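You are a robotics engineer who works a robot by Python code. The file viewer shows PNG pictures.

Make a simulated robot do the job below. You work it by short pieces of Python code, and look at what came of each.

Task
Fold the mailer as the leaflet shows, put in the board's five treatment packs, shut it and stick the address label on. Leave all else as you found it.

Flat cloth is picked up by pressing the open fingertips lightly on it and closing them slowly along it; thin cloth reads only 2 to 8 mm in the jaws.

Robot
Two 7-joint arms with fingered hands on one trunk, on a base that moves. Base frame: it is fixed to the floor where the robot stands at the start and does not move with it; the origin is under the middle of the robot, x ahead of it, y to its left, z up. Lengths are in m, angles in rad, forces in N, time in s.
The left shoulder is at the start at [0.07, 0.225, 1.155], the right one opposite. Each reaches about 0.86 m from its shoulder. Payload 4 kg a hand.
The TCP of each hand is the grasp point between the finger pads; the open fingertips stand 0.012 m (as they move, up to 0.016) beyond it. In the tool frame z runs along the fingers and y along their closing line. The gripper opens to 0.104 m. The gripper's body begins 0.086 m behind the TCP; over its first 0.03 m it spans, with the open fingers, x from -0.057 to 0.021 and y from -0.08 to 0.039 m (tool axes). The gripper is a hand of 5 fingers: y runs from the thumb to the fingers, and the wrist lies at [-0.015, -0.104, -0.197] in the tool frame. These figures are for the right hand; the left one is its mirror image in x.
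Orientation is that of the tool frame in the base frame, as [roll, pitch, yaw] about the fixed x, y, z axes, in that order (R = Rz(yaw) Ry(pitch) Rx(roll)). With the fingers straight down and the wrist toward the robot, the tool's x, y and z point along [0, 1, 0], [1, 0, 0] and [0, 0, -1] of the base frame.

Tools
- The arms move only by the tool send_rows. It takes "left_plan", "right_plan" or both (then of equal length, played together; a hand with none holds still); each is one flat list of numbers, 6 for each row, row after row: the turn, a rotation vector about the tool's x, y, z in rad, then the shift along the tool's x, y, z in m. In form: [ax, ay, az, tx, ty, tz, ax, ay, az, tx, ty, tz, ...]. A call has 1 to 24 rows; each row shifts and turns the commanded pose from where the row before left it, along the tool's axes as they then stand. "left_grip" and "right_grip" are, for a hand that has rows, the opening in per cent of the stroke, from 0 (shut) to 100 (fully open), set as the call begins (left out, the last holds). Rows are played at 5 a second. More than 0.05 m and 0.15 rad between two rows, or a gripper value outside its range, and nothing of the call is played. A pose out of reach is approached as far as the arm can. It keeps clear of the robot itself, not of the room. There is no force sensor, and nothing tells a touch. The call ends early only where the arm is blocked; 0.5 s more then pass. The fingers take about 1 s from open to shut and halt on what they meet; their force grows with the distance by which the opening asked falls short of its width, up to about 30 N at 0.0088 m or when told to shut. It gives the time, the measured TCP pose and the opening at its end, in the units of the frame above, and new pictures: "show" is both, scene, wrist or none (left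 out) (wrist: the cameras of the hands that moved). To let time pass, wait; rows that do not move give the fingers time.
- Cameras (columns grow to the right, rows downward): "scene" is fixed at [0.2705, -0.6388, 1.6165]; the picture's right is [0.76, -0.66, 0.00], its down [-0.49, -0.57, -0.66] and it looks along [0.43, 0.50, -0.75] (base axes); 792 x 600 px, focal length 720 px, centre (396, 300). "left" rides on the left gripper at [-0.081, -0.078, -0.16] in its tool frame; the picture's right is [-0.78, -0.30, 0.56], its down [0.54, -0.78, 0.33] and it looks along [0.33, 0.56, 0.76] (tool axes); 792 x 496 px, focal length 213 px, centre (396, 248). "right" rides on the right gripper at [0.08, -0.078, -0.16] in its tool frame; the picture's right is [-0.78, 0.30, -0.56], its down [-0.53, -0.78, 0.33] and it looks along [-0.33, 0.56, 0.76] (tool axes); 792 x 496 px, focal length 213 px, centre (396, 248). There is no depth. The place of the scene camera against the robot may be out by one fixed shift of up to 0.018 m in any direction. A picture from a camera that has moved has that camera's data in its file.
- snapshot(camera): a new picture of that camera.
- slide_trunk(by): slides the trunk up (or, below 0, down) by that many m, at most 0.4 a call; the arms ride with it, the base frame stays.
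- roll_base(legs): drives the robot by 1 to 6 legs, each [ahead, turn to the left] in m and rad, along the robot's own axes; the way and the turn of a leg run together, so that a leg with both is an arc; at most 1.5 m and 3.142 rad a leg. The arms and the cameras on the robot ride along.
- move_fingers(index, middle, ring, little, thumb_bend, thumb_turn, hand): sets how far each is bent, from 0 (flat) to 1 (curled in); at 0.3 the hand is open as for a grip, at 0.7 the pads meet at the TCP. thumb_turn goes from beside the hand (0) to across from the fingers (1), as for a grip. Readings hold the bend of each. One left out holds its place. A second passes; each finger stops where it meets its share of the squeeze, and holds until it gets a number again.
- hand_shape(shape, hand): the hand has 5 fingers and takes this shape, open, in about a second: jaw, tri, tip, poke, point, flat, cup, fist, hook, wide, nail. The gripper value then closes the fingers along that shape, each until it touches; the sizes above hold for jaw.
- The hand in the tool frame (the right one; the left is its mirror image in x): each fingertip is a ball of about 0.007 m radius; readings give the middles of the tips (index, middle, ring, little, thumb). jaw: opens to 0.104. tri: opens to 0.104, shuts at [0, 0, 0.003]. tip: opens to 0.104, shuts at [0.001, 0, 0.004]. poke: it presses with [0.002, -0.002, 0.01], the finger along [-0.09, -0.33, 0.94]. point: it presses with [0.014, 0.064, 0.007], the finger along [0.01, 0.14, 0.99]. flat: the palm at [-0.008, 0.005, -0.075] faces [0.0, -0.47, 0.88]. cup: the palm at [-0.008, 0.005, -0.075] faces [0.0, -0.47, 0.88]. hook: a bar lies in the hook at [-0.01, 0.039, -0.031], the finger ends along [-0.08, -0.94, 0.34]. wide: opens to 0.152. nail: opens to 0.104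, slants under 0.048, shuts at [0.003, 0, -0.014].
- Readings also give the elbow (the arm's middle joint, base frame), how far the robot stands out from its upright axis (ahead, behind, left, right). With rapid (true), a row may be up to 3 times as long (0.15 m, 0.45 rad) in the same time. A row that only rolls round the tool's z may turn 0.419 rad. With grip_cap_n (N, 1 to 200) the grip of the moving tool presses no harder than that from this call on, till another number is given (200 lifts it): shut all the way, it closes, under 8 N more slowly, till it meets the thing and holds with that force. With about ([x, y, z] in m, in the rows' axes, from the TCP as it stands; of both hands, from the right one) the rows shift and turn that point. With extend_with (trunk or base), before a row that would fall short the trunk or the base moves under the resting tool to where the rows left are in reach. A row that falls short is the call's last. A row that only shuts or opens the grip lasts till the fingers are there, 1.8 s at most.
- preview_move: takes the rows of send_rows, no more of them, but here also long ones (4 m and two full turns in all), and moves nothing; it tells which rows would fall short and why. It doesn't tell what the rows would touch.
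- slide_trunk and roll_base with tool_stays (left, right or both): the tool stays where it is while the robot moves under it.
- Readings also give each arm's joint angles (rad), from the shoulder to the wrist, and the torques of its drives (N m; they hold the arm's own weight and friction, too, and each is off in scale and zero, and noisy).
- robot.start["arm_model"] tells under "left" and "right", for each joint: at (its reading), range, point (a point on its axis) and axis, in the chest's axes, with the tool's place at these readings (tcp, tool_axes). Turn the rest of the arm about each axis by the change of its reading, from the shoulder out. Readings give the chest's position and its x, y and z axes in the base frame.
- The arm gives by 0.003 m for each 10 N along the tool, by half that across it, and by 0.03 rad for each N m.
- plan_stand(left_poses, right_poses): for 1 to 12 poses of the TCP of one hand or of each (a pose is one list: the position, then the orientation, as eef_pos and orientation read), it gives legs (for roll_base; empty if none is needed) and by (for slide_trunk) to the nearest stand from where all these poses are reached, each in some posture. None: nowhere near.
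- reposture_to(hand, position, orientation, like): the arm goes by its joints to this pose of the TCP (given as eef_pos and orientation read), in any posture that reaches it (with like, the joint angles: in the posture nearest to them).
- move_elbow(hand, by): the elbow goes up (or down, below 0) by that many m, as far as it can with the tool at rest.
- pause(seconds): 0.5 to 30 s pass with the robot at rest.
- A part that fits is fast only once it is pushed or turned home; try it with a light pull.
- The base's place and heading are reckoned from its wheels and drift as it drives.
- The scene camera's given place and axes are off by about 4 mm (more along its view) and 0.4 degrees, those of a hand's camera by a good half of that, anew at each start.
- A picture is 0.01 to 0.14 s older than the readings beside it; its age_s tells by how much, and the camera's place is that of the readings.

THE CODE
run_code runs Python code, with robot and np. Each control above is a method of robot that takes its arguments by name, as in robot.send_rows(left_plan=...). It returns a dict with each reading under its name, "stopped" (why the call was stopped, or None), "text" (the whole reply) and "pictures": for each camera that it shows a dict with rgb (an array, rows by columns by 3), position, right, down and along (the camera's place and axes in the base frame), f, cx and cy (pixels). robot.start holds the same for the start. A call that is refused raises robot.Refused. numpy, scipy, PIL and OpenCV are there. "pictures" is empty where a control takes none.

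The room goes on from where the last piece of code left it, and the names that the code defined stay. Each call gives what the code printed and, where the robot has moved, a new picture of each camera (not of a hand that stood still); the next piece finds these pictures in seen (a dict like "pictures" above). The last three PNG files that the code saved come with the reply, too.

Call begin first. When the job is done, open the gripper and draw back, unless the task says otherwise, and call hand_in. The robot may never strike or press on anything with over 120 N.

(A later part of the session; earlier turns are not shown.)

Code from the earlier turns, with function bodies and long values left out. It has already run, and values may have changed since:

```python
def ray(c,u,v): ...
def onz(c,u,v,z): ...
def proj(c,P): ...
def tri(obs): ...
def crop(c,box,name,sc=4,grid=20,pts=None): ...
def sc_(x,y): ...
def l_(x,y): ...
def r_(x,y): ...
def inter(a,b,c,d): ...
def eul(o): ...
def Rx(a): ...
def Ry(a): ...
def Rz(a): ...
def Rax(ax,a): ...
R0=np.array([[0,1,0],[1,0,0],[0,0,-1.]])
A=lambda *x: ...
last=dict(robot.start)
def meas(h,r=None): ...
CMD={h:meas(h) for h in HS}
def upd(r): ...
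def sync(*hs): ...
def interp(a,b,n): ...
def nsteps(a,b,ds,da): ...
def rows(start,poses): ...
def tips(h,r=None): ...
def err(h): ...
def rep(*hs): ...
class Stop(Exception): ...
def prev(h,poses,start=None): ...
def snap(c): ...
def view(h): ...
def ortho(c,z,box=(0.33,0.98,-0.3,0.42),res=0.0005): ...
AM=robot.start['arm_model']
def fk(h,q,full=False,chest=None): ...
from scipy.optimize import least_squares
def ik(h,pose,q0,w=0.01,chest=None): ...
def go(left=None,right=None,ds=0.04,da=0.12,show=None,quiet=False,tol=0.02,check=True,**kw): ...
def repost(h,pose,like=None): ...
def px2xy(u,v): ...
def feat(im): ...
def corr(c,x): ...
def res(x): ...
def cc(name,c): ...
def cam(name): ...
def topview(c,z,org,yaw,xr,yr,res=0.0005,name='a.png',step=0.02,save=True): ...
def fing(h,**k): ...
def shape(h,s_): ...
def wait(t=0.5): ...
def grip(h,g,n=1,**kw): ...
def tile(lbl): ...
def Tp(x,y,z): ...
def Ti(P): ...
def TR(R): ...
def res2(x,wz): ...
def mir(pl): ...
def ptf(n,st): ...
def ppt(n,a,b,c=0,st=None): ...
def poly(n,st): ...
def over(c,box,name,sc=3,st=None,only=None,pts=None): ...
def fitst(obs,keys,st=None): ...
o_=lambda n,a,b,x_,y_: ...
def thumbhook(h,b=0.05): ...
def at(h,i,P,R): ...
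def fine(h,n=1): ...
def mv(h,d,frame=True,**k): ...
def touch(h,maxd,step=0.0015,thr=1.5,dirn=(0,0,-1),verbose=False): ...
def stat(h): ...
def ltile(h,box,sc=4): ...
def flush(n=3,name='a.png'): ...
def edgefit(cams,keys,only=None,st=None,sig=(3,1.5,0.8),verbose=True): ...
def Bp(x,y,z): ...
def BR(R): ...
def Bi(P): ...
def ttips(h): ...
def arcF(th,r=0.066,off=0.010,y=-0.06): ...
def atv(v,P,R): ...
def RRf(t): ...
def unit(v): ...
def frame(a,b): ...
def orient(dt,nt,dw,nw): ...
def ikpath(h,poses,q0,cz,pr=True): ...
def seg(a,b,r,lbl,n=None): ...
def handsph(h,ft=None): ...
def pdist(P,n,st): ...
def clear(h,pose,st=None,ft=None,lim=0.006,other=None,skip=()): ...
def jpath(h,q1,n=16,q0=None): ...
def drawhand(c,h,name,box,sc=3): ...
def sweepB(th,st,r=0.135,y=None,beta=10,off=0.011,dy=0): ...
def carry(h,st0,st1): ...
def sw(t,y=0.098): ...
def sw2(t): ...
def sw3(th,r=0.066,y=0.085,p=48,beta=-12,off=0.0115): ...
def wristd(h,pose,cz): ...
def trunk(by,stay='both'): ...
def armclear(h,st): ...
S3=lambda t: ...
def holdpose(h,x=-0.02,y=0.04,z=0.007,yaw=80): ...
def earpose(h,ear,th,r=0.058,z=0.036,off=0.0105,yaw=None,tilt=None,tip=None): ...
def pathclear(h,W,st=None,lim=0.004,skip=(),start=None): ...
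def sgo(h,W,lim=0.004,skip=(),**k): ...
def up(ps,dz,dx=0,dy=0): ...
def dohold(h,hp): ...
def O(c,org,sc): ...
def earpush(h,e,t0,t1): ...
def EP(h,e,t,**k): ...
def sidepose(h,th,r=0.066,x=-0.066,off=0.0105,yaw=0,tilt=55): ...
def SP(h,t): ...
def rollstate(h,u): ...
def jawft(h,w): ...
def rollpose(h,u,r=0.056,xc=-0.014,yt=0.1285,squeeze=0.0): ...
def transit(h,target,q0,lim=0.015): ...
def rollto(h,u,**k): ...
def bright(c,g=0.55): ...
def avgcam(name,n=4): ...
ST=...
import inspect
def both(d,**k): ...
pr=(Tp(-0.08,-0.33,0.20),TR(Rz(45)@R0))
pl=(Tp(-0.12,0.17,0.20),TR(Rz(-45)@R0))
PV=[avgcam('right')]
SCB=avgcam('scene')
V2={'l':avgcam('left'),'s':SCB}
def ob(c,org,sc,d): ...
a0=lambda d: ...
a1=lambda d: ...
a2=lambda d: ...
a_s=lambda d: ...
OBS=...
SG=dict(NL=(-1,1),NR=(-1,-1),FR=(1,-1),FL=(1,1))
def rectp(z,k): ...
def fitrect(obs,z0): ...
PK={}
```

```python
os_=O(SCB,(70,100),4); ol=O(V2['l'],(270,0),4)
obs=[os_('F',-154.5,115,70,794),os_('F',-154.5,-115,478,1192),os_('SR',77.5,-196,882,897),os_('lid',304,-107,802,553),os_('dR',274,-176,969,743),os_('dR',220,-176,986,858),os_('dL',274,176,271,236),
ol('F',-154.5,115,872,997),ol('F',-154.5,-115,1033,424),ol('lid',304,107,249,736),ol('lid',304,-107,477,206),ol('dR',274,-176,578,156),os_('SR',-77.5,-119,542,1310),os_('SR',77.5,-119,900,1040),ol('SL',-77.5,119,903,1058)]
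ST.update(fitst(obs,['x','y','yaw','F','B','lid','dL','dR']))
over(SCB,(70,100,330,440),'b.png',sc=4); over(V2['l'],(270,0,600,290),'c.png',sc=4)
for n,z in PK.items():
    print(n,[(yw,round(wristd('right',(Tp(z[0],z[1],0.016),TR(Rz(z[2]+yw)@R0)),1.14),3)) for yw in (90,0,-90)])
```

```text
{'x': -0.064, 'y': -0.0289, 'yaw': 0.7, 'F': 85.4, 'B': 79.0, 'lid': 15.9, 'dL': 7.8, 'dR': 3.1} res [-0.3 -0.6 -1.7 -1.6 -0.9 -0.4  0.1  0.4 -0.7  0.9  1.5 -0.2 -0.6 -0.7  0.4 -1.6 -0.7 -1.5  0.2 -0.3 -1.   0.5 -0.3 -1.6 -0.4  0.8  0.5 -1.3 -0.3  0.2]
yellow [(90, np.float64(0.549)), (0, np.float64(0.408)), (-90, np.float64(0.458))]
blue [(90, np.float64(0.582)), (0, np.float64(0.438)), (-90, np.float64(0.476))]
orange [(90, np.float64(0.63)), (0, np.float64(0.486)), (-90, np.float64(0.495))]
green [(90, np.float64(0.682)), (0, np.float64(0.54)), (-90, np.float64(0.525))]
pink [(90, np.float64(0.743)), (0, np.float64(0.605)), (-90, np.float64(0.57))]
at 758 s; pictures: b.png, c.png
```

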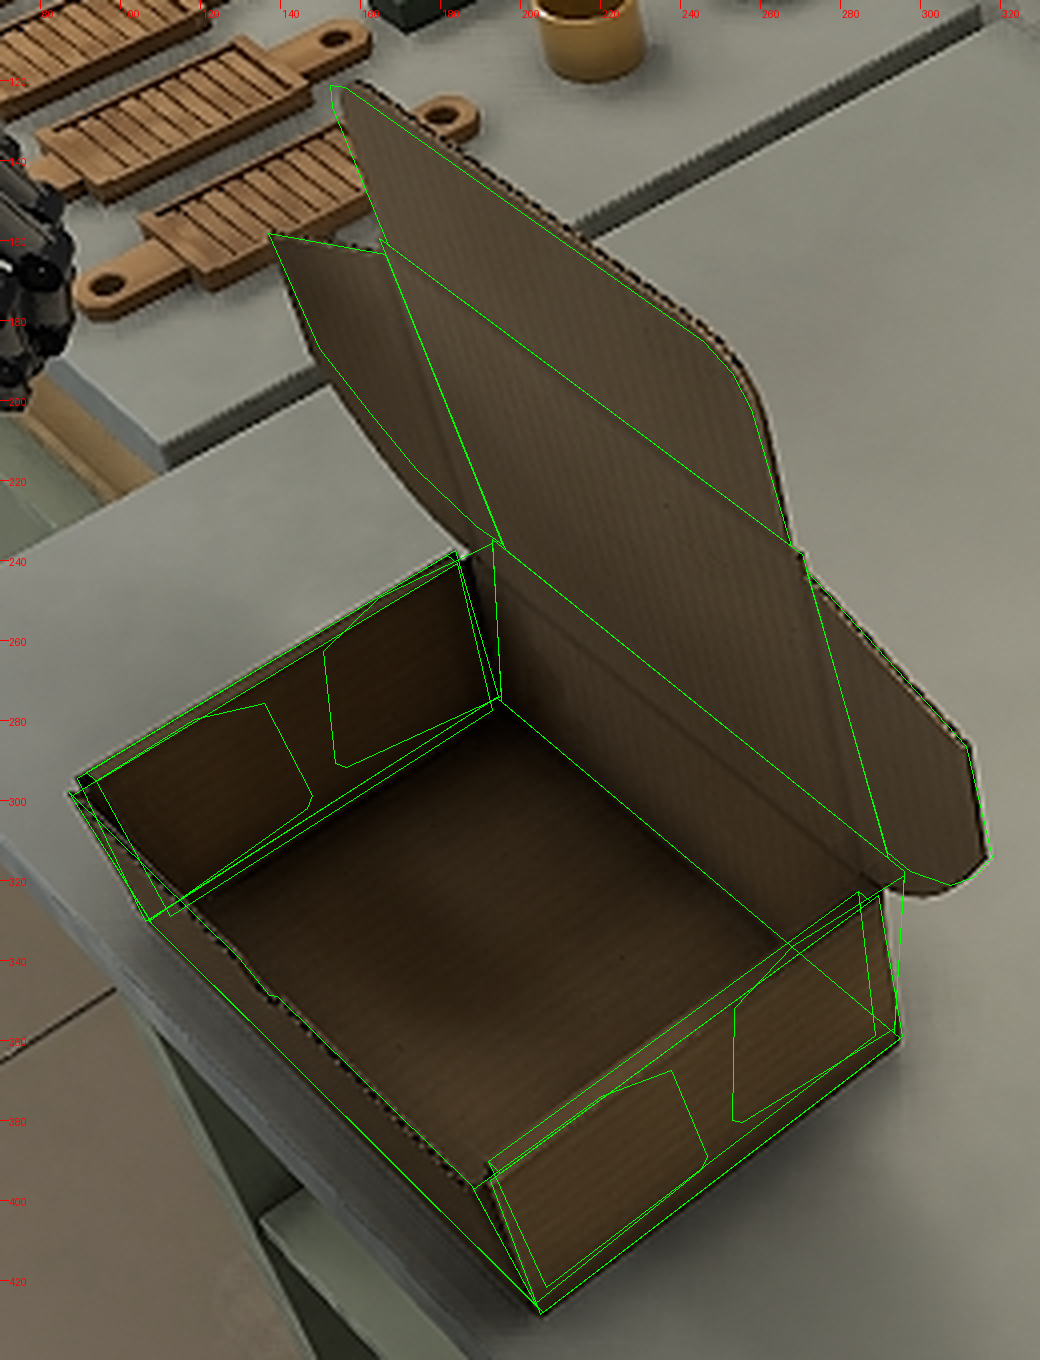

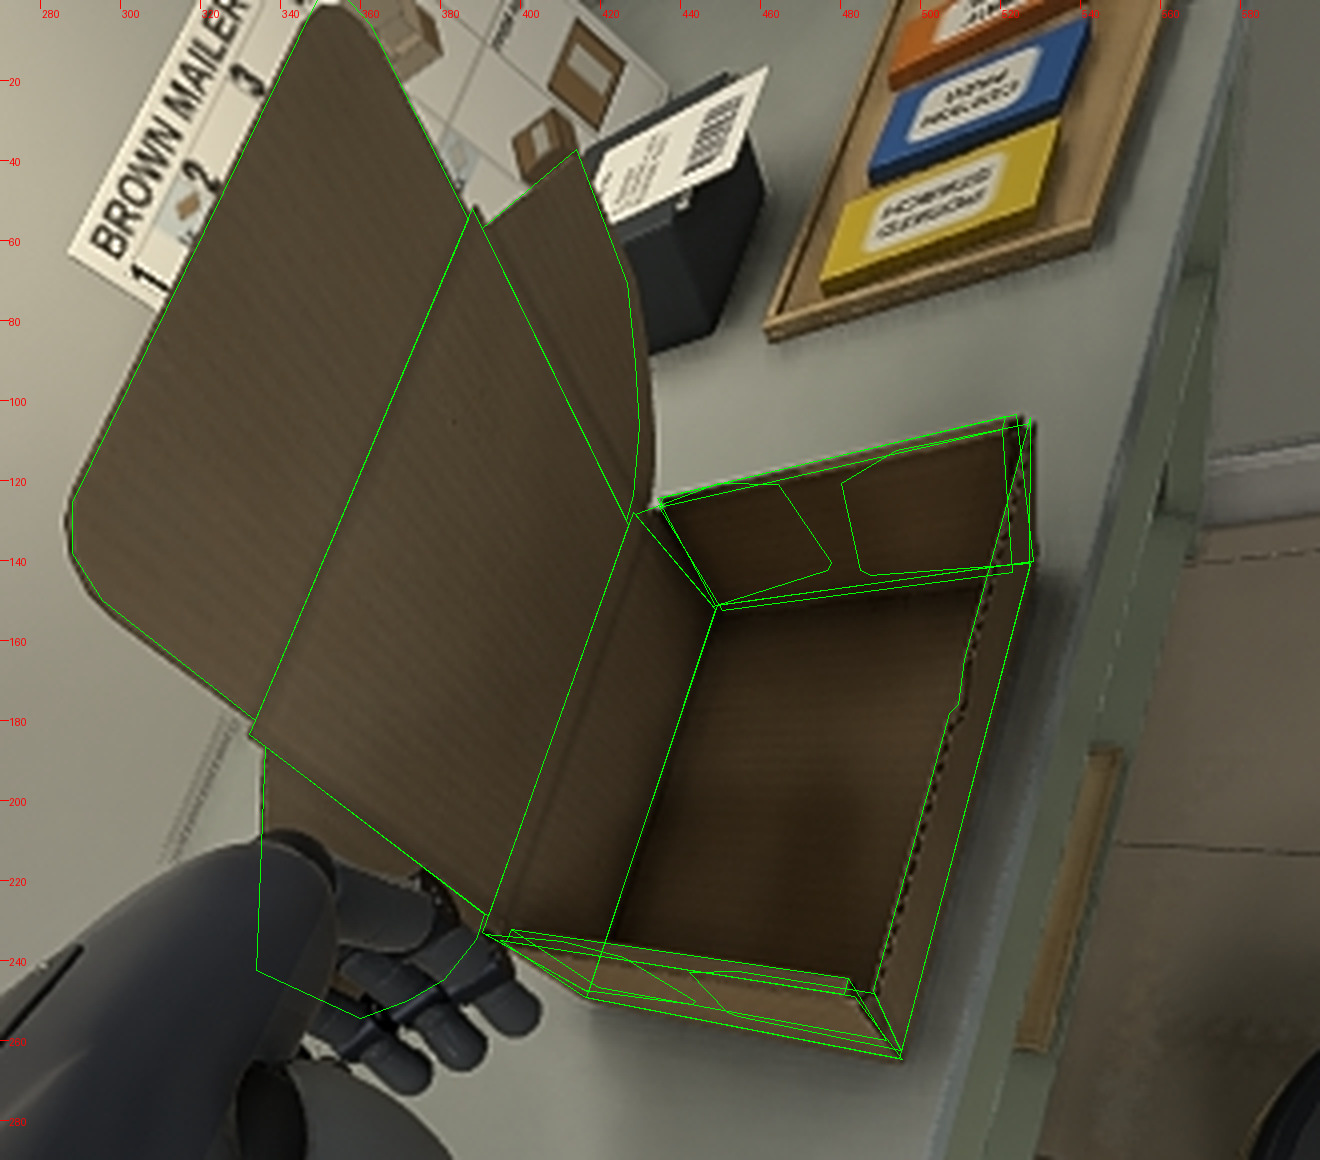

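```python
obs+= [os_('lid',154,-107,860,877),os_('lid',154,107,478,556),ol('lid',154,107,505,925),ol('lid',154,-107,648,517)]
ST.update(fitst(obs,['x','y','yaw','F','B','lid','dL','dR','tuck']))
print(np.array(AM['right']['range']).round(2).tolist())
for n,z in PK.items():
    for yw in (90,-90):
        ps=(Tp(z[0],z[1],0.016),TR(Rz(z[2]+yw)@R0))
        t=prev('right',[(CMD['right'][0]+A(0,0,0.0),CMD['right'][1]),up(ps,0.1),ps])
        print(n,yw,t[:330].replace('\n',' | '))
```

```text
{'x': -0.0641, 'y': -0.0289, 'yaw': 0.7, 'F': 85.5, 'B': 87.4, 'lid': 3.7, 'dL': 5.4, 'dR': -0.4, 'tuck': 0.0} res [-0.3 -0.6 -1.8 -1.7 -0.9 -0.4 -0.9 -0.2 -0.3 -0.7 -0.2  0.  -1.4 -2.2  0.4 -1.5 -0.7 -1.5 -0.5 -1.2 -1.2 -1.2 -1.4 -2.8 -0.5  0.8  0.5 -1.3 -0.3  0.2  0.7
 -0.6  0.3  1.6  0.  -1.7 -0.4  0.5]
[[-1.15, 2.97], [-0.4, 2.57], [-2.57, 2.57], [0.03, 2.51], [-2.86, 2.86], [-2.01, 2.01], [-3.0, 3.0]]
yellow 90 every row is in reach | right fingertips at the last pose, as now bent (base frame): [[0.525, -0.307, 0.814], [0.542, -0.305, 0.814], [0.559, -0.304, 0.818], [0.574, -0.3, 0.83], [0.537, -0.379, 0.815]]
yellow -90 every row is in reach | right fingertips at the last pose, as now bent (base frame): [[0.543, -0.377, 0.814], [0.526, -0.379, 0.814], [0.509, -0.38, 0.817], [0.495, -0.383, 0.829], [0.531, -0.305, 0.815]]
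blue 90 every row is in reach | right fingertips at the last pose, as now bent (base frame): [[0.531, -0.382, 0.814], [0.548, -0.382, 0.814], [0.565, -0.381, 0.818], [0.58, -0.379, 0.83], [0.539, -0.455, 0.814]]
blue -90 every row is in reach | right fingertips at the last pose, as now bent (base frame): [[0.545, -0.454, 0.813], [0.528, -0.454, 0.813], [0.511, -0.454, 0.817], [0.496, -0.457, 0.829], [0.537, -0.381, 0.815]]
orange 90 right hand would fall short: row 3 (row 3: joint 4 at its end (1 is at the shoulder); short by 0.08 m and 0.0 rad; the last pose is in reach with the trunk moved by -0.1 m; with extend_with the robot looks for a place from which the rows are in reach) | right fingertips at the last pose, as now bent (base frame): [[0.533, -0.458, 
orange -90 every row is in reach | right fingertips at the last pose, as now bent (base frame): [[0.551, -0.529, 0.813], [0.534, -0.53, 0.813], [0.517, -0.531, 0.817], [0.502, -0.534, 0.829], [0.539, -0.456, 0.814]]
green 90 right hand would fall short: row 2, 3 (row 2: the arm is stretched; short by 0.018 m and 0.75 rad; no clear posture reaches the last pose from here; it does with the base 0.2 m ahead and 0.0 to the left; with extend_with the robot looks for a place from which the rows are in reach) | right fingertips at the last pose, as now bent 
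green -90 every row is in reach | right fingertips at the last pose, as now bent (base frame): [[0.555, -0.603, 0.813], [0.538, -0.605, 0.813], [0.522, -0.607, 0.817], [0.507, -0.611, 0.829], [0.541, -0.531, 0.814]]
pink 90 right hand would fall short: row 2, 3 (row 2: the arm is stretched; short by 0.054 m and 1.012 rad; no clear posture reaches the last pose from here; it does with the base 0.3 m ahead and 0.0 to the left and the trunk moved by -0.15; with extend_with the robot looks for a place from which the rows are in reach) | right fingertips 
pink -90 every row is in reach | right fingertips at the last pose, as now bent (base frame): [[0.569, -0.677, 0.813], [0.553, -0.68, 0.813], [0.536, -0.682, 0.817], [0.521, -0.687, 0.829], [0.552, -0.606, 0.814]]
at 758 s; pictures: scene
```

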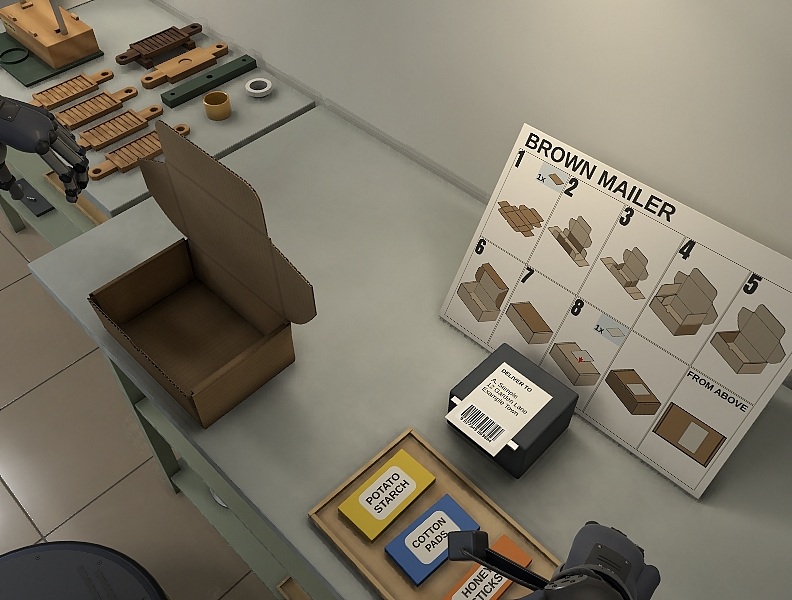

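```python
def Ttips(h): 
    p,R=meas(h); return (Ti(p+np.array(last[h+'_fingertips'])@R.T)*1000).round(1)
def pickpose(n,yw,z):
    k=PK[n]; R=TR(Rz(k[2]+yw)@R0); ft=np.array(last['right_fingertips'])
    mid=A(ft[4][0]-0.003,(ft[4][1]+ft[:2,1].mean())/2,ft[[0,1,4],2].max())
    return (Tp(k[0],k[1],z)-R@mid,R)
def rectpts(n): return [rectp(PK[n],k) for k in SG]
h='right'
go(right=(Tp(-0.06,-0.45,0.11),TR(Rz(40)@R0)),quiet=True,right_grip=(PK['yellow'][4]+0.005)/0.104*100)
wait(1.0)
go(right=[pickpose('yellow',90,0.10),pickpose('yellow',90,0.035)],quiet=True); fine(h)
print(Ttips(h),last['right_gripper_width'])
c=avgcam('right'); p,R=meas(h)
tp=p+np.array(last['right_fingertips'])@R.T
crop(c,(250,130,550,400),'a.png',sc=4,pts=rectpts('yellow')+rectpts('blue')+[t-A(0,0,t[2]-0.8165) for t in tp])
```

```text
[[ -53.5 -348.5   34.9]
 [ -36.8 -348.1   35.1]
 [ -20.  -347.6   39.8]
 [  -4.8 -344.8   51.4]
 [ -47.1 -425.9   36.9]] 0.0615
at 764 s; pictures: scene, right, a.png
```

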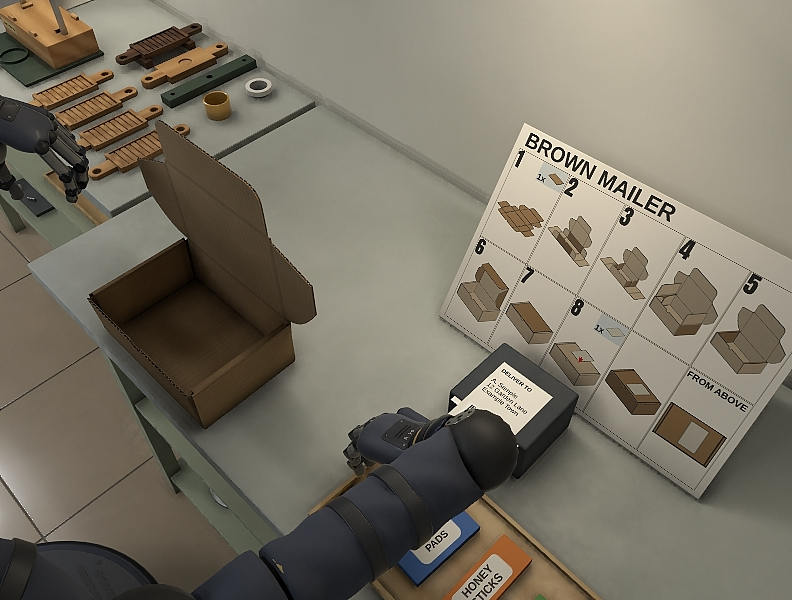

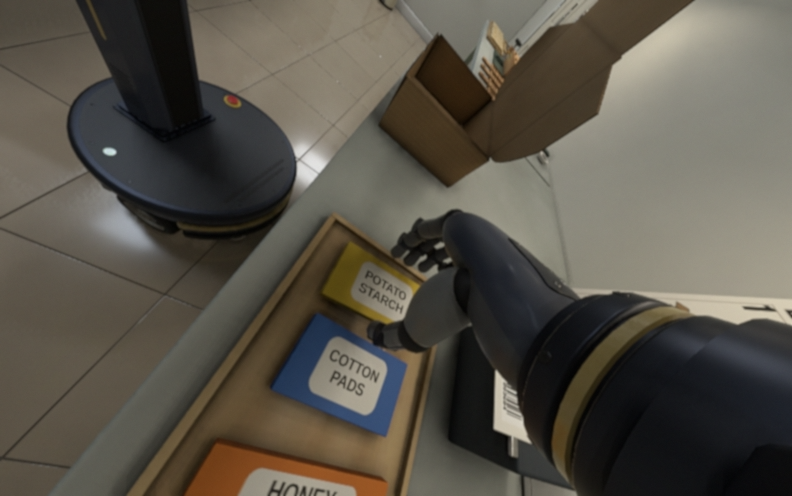

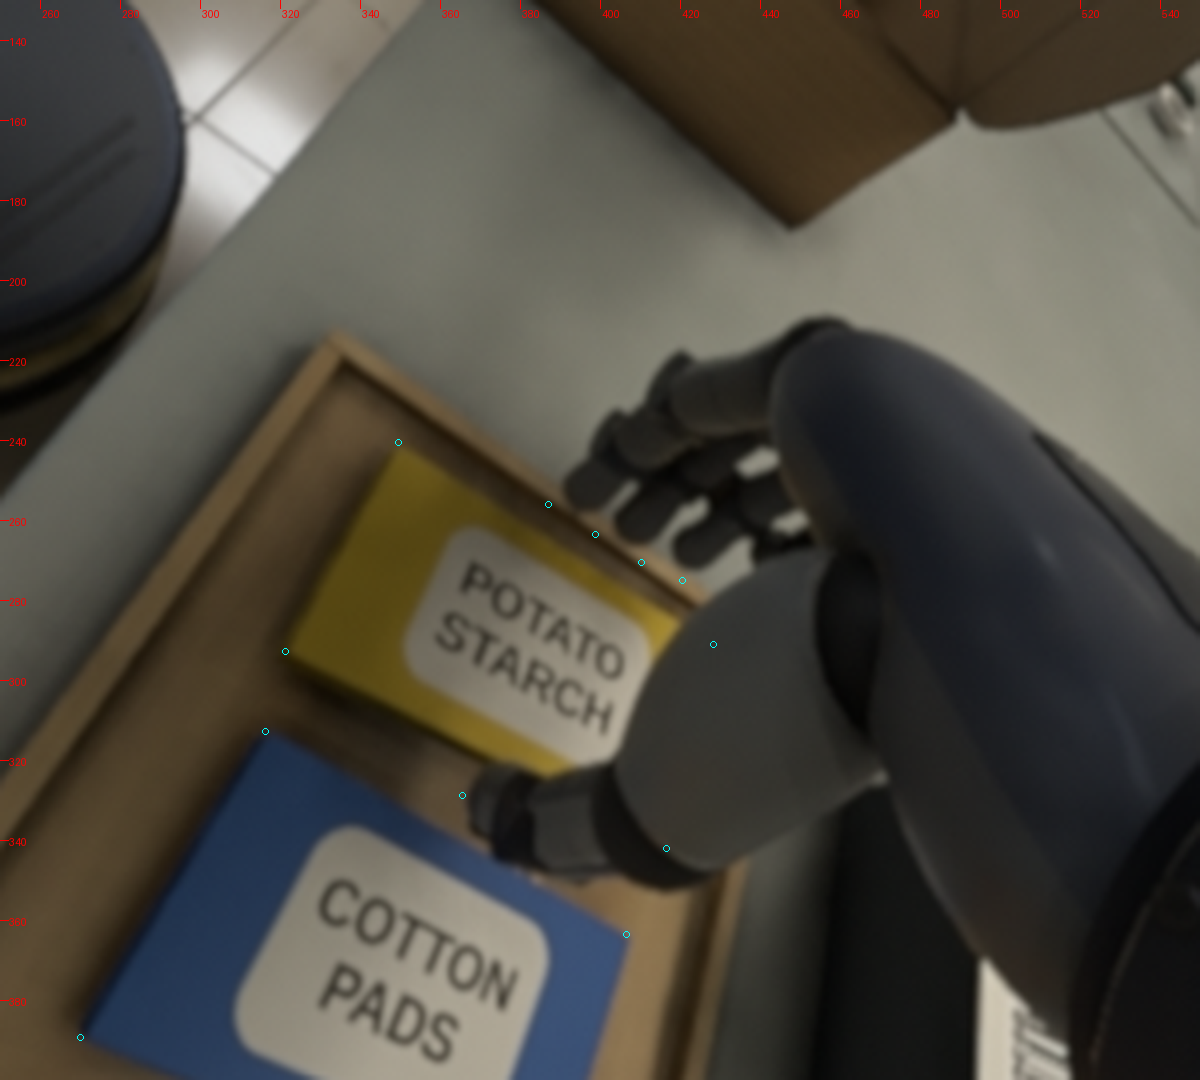

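```python
mv(h,(0.002,0,-0.016),ds=0.005,quiet=True); print(Ttips(h)[[0,1,4]].tolist())
touch(h,0.012); print(Ttips(h)[[0,1,4]].tolist())
c=avgcam('right'); crop(c,(250,130,550,400),'a.png',sc=4)
```

```text
[[-51.1, -347.5, 17.3], [-34.4, -347.1, 17.5], [-44.8, -424.9, 19.3]]
right touch after 4.5 e 1.8 df 0.0 tips [[8.0, -319.8, 14.9], [25.1, -320.7, 17.1], [41.5, -319.2, 20.0], [56.7, -316.7, 31.6], [13.6, -397.3, 16.7]]
[[-52.0, -348.6, 14.9], [-34.9, -349.2, 17.1], [-45.4, -425.9, 16.7]]
at 768 s; pictures: scene, right, a.png
```

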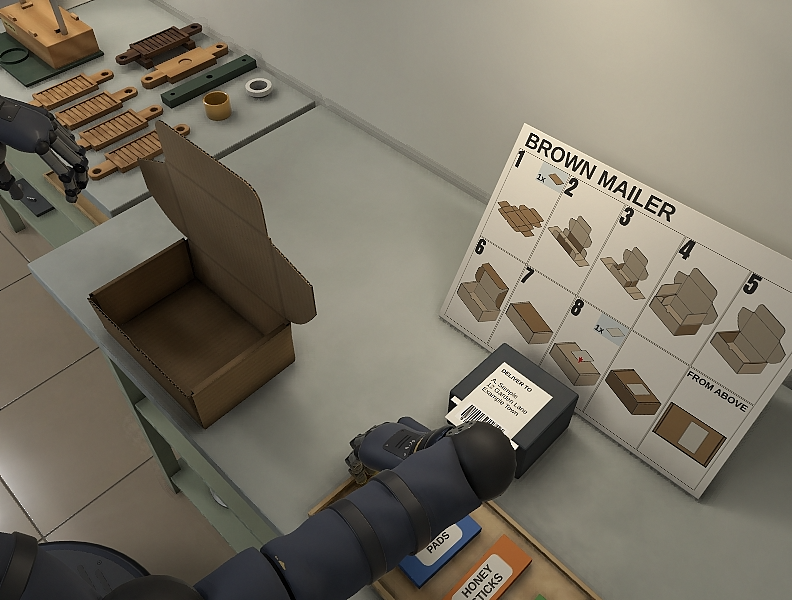

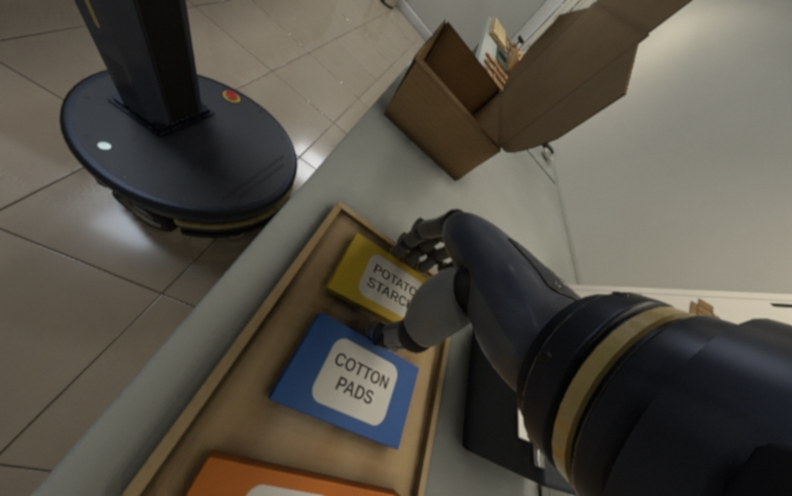

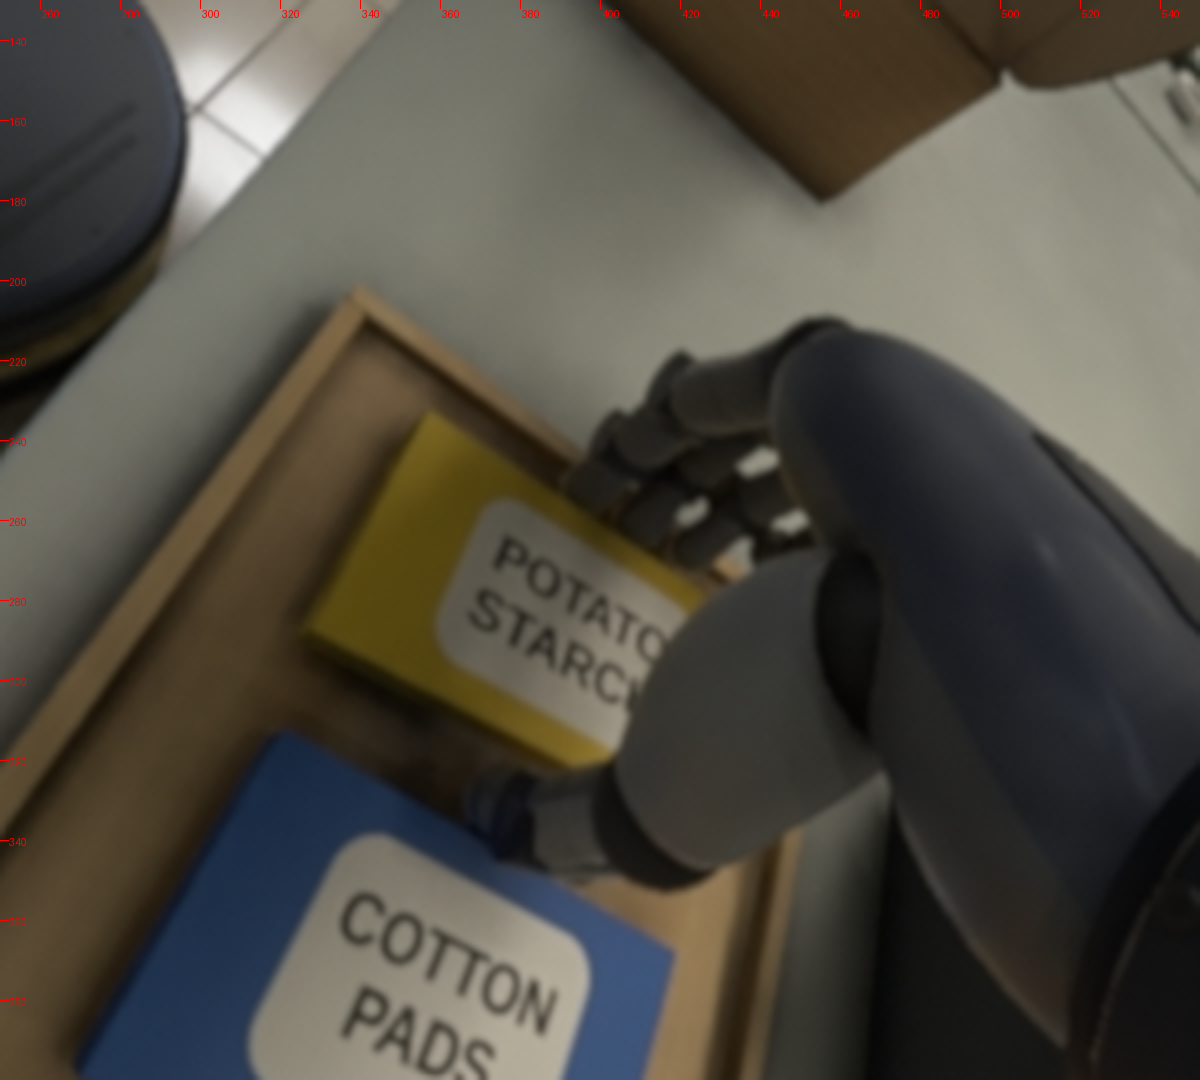

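```python
for i in range(3):
    mv(h,(0,0,-0.002),quiet=True); wait(0.5); print(Ttips(h)[[0,1,2,4]].tolist(),err(h)[0].round(1),last['right_joint torques'])
```

```text
[[-52.0, -348.6, 15.1], [-34.8, -349.2, 15.9], [-18.5, -347.5, 20.1], [-45.2, -425.9, 16.5]] [-2.1 -1.2  2.3] [13.15, 5.09, 1.59, 2.26, 0.38, -0.04, -0.14]
[[-51.9, -348.3, 16.2], [-34.9, -349.5, 15.5], [-18.1, -347.9, 20.1], [-45.1, -426.3, 16.2]] [-1.8 -1.5  4.1] [12.14, 4.66, 1.14, 1.79, 0.11, 0.05, -0.16]
[[-53.0, -349.9, 14.6], [-36.0, -351.1, 14.0], [-19.2, -349.5, 18.6], [-46.3, -427.9, 14.9]] [-2.8 -3.2  4.7] [10.97, 4.53, 0.43, 2.04, 0.31, -0.1, -0.11]
at 771 s; pictures: scene
```

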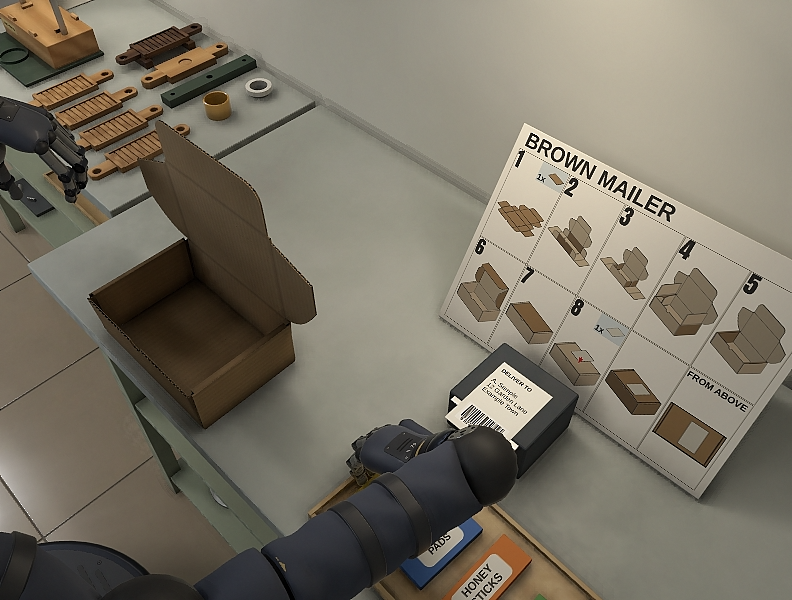

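```python
mv(h,(0,0,0.004),quiet=True); wait(0.3); print(Ttips(h)[[0,1,2,4]].tolist(),err(h)[0].round(1))
grip(h,0,n=1,grip_cap_n=8); wait(1); print(last['right_gripper_width'],Ttips(h).tolist(),err(h)[0].round(1))
mv(h,(0,0,0.02),ds=0.005,quiet=True); wait(0.5); print(last['right_gripper_width'],Ttips(h).tolist())
c=avgcam('right'); crop(c,(250,130,550,400),'a.png',sc=4)
```

```text
Traceback (most recent call last):
  File "code99", line 1, in <module>
    mv(h,(0,0,0.004),quiet=True); wait(0.3); print(Ttips(h)[[0,1,2,4]].tolist(),err(h)[0].round(1))
                                  ~~~~^^^^^
  File "code12", line 2, in wait
    def wait(t=0.5): return upd(robot.pause(seconds=t))
                                ~~~~~~~~~~~^^^^^^^^^^^
Refused: 0.3 is not a number from 0.5 to 30
at 771 s; pictures: scene
```

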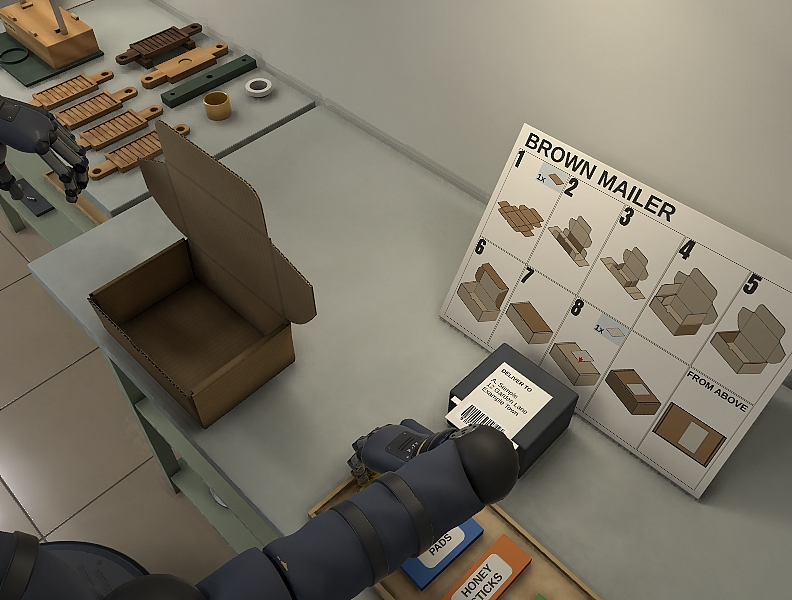

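```python
wait(0.5); print(Ttips(h)[[0,1,2,4]].tolist(),err(h)[0].round(1))
grip(h,0,n=1,grip_cap_n=8); wait(1); print(last['right_gripper_width'],Ttips(h).tolist(),err(h)[0].round(1))
mv(h,(0,0,0.02),ds=0.005,quiet=True); wait(0.5); print(last['right_gripper_width'],Ttips(h).tolist())
c=avgcam('right'); crop(c,(250,130,550,400),'a.png',sc=4)
```

```text
[[-51.5, -349.7, 14.4], [-34.2, -349.8, 13.5], [-17.7, -349.4, 18.3], [-44.8, -428.9, 14.2]] [-1.4 -2.9  0.6]
0.0527 [[-50.8, -355.3, 13.0], [-33.6, -356.1, 12.8], [-17.3, -356.4, 16.7], [-2.8, -344.1, 30.5], [-45.4, -424.0, 14.7]] [-1.2 -1.2  0.4]
0.0522 [[-51.0, -357.1, 32.8], [-33.8, -357.9, 32.5], [-17.5, -358.2, 36.4], [-1.9, -346.3, 49.9], [-45.6, -425.8, 34.6]]
at 775 s; pictures: scene, right, a.png
```

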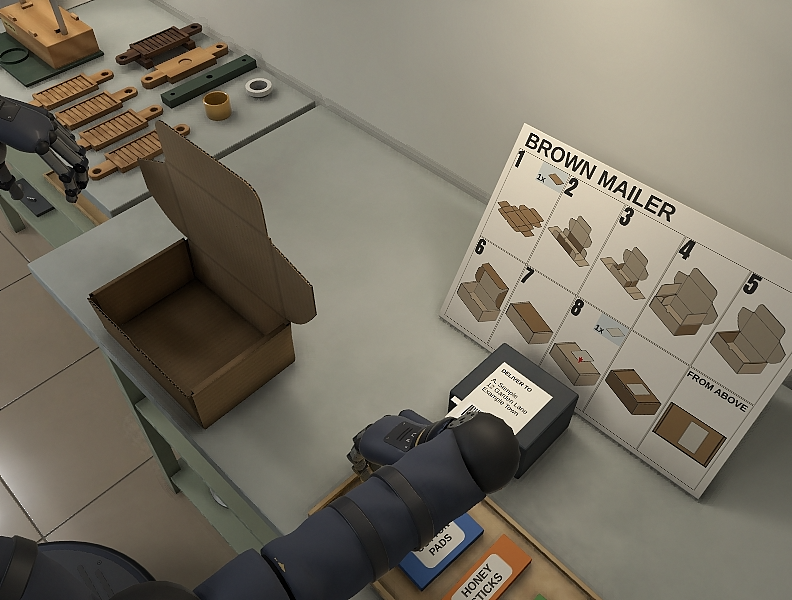

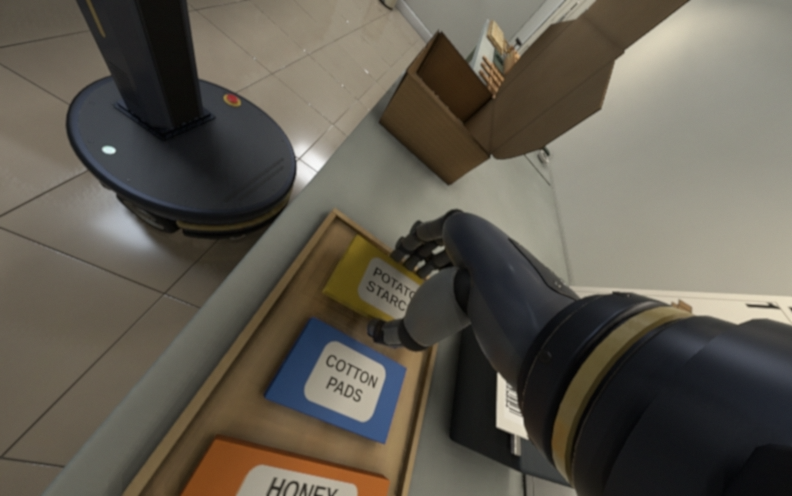

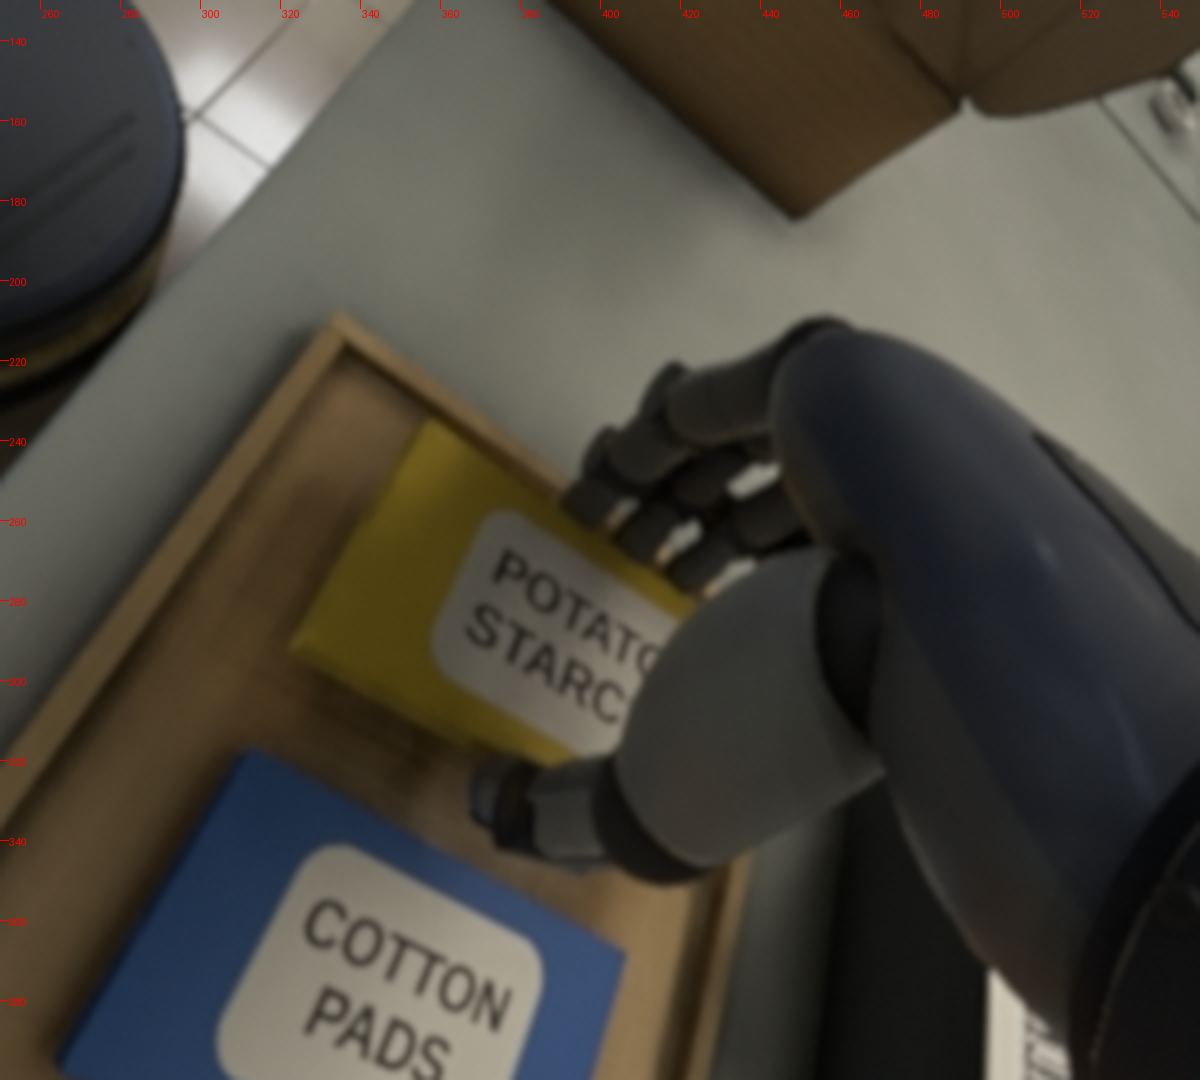

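```python
def placepose(x,y,z,yw=90):
    R=BR(Rz(yw)@R0); ft=np.array(last['right_fingertips'])
    mid=A(ft[4][0]-0.003,(ft[4][1]+ft[:2,1].mean())/2,ft[[0,1,4],2].max())
    return (Bp(x,y,z)-R@mid,R)
pp=placepose(0.003,0.038,0.011)
print(clear(h,pp,lim=0.012,skip=('base',)),clear(h,up(pp,0.1),lim=0.012))
mv(h,(0,0,0.085),ds=0.015,quiet=True)
sgo(h,[up(pp,0.11,-0.01),up(pp,0.06)],ds=0.025); fine(h)
sgo(h,[up(pp,0.008)],ds=0.01,lim=0.001); stat(h); print(last['right_gripper_width'])
crop(bright(avgcam('left'),0.6),(350,60,600,290),'a.png',sc=4)
```

```text
{'wrist/lid': 12, 'middle/eBL': 8, 'middle/SL': 11, 'middle/IL': 2, 'ring/IL': 8, 'index_tip/table': 7, 'middle_tip/table': 7, 'ring_tip/table': 11, 'thumb_tip/table': 9} {'wrist/tuck': 12}
right tips [[-5.4, 73.0, 18.4], [0.5, 3.2, 19.2]] err [-0.1  0.5 -0.8] [-0.1 -0.   0. ] tq [14.97, -3.72, 2.47, 4.55, 0.58, 0.28, -0.09]
0.0516
at 784 s; pictures: scene, right, a.png
```

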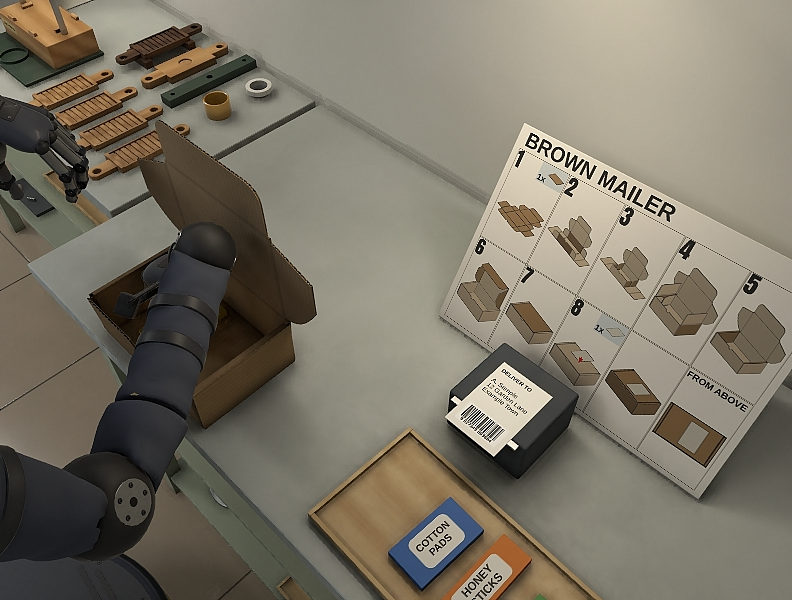

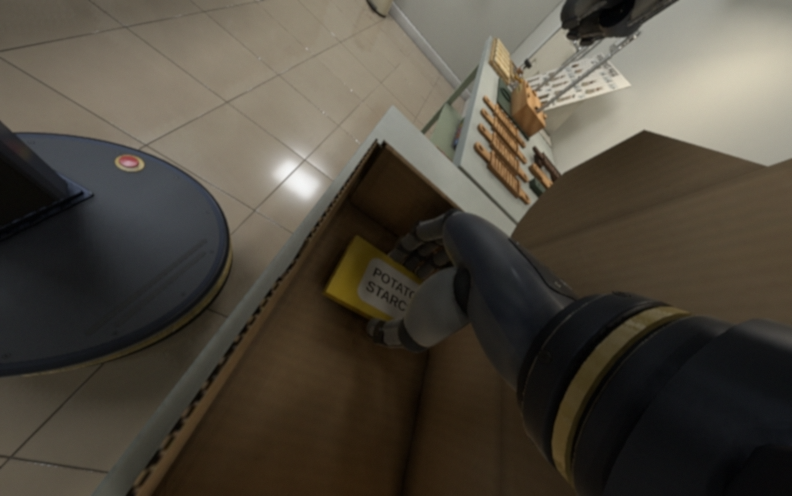

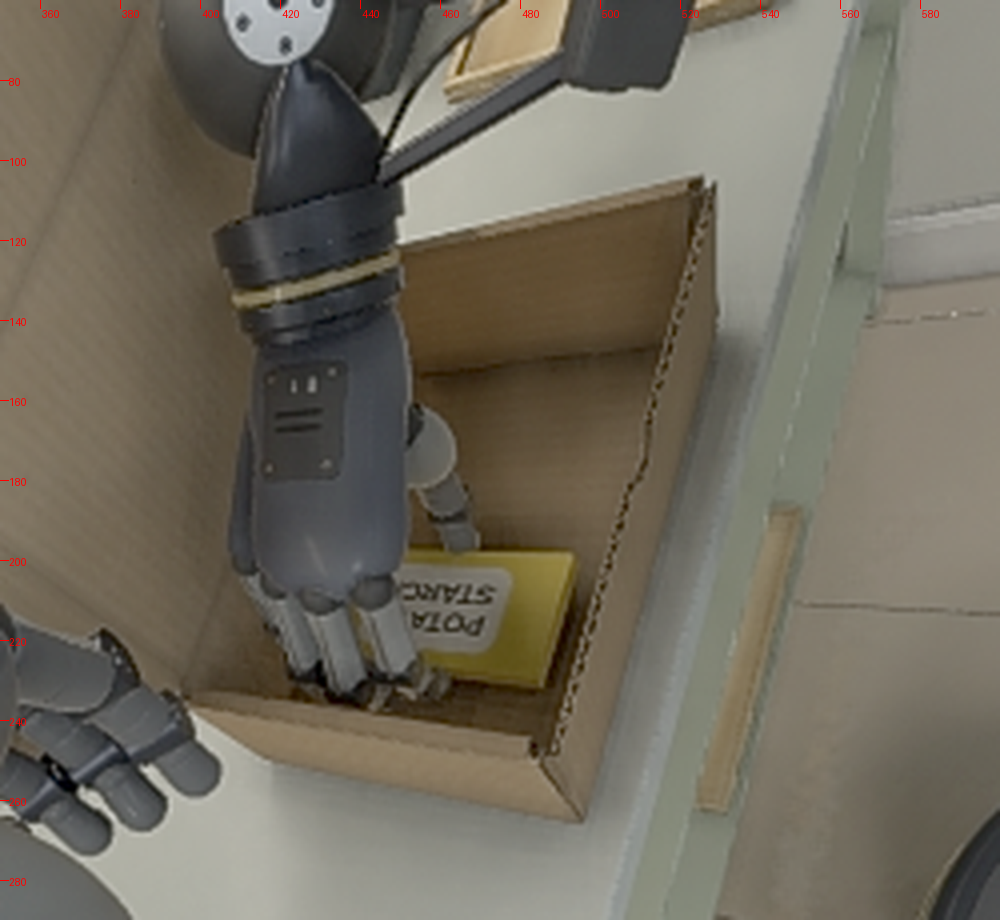

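```python
go(right=[up(pp,0.004,0.004),up(pp,0.0,0.004)],ds=0.003,quiet=True); wait(0.5); stat(h)
grip(h,62,n=4); wait(0.5); print(last['right_gripper_width'])
go(right=[up(pp,0.03,0.002),up(pp,0.12,-0.01)],ds=0.02,quiet=True)
go(right=(Tp(-0.10,-0.27,0.14),TR(Rz(85)@R0)),quiet=True)
SCB=avgcam('scene'); crop(SCB,(300,400,560,600),'a.png',sc=5,pts=[rectp(PK[n],k) for n in PK for k in SG])
c=avgcam('right'); crop(c,(100,200,500,496),'b.png',sc=3,pts=[rectp(PK[n],k) for n in PK for k in SG])
```

```text
right tips [[-1.3, 72.5, 10.5], [3.4, 2.6, 12.6]] err [-0.  -0.  -0.8] [-0.  -0.1  0. ] tq [14.41, -3.02, 2.4, 4.52, 0.6, 0.22, -0.07]
0.0643
at 791 s; pictures: scene, right, a.png, b.png
```

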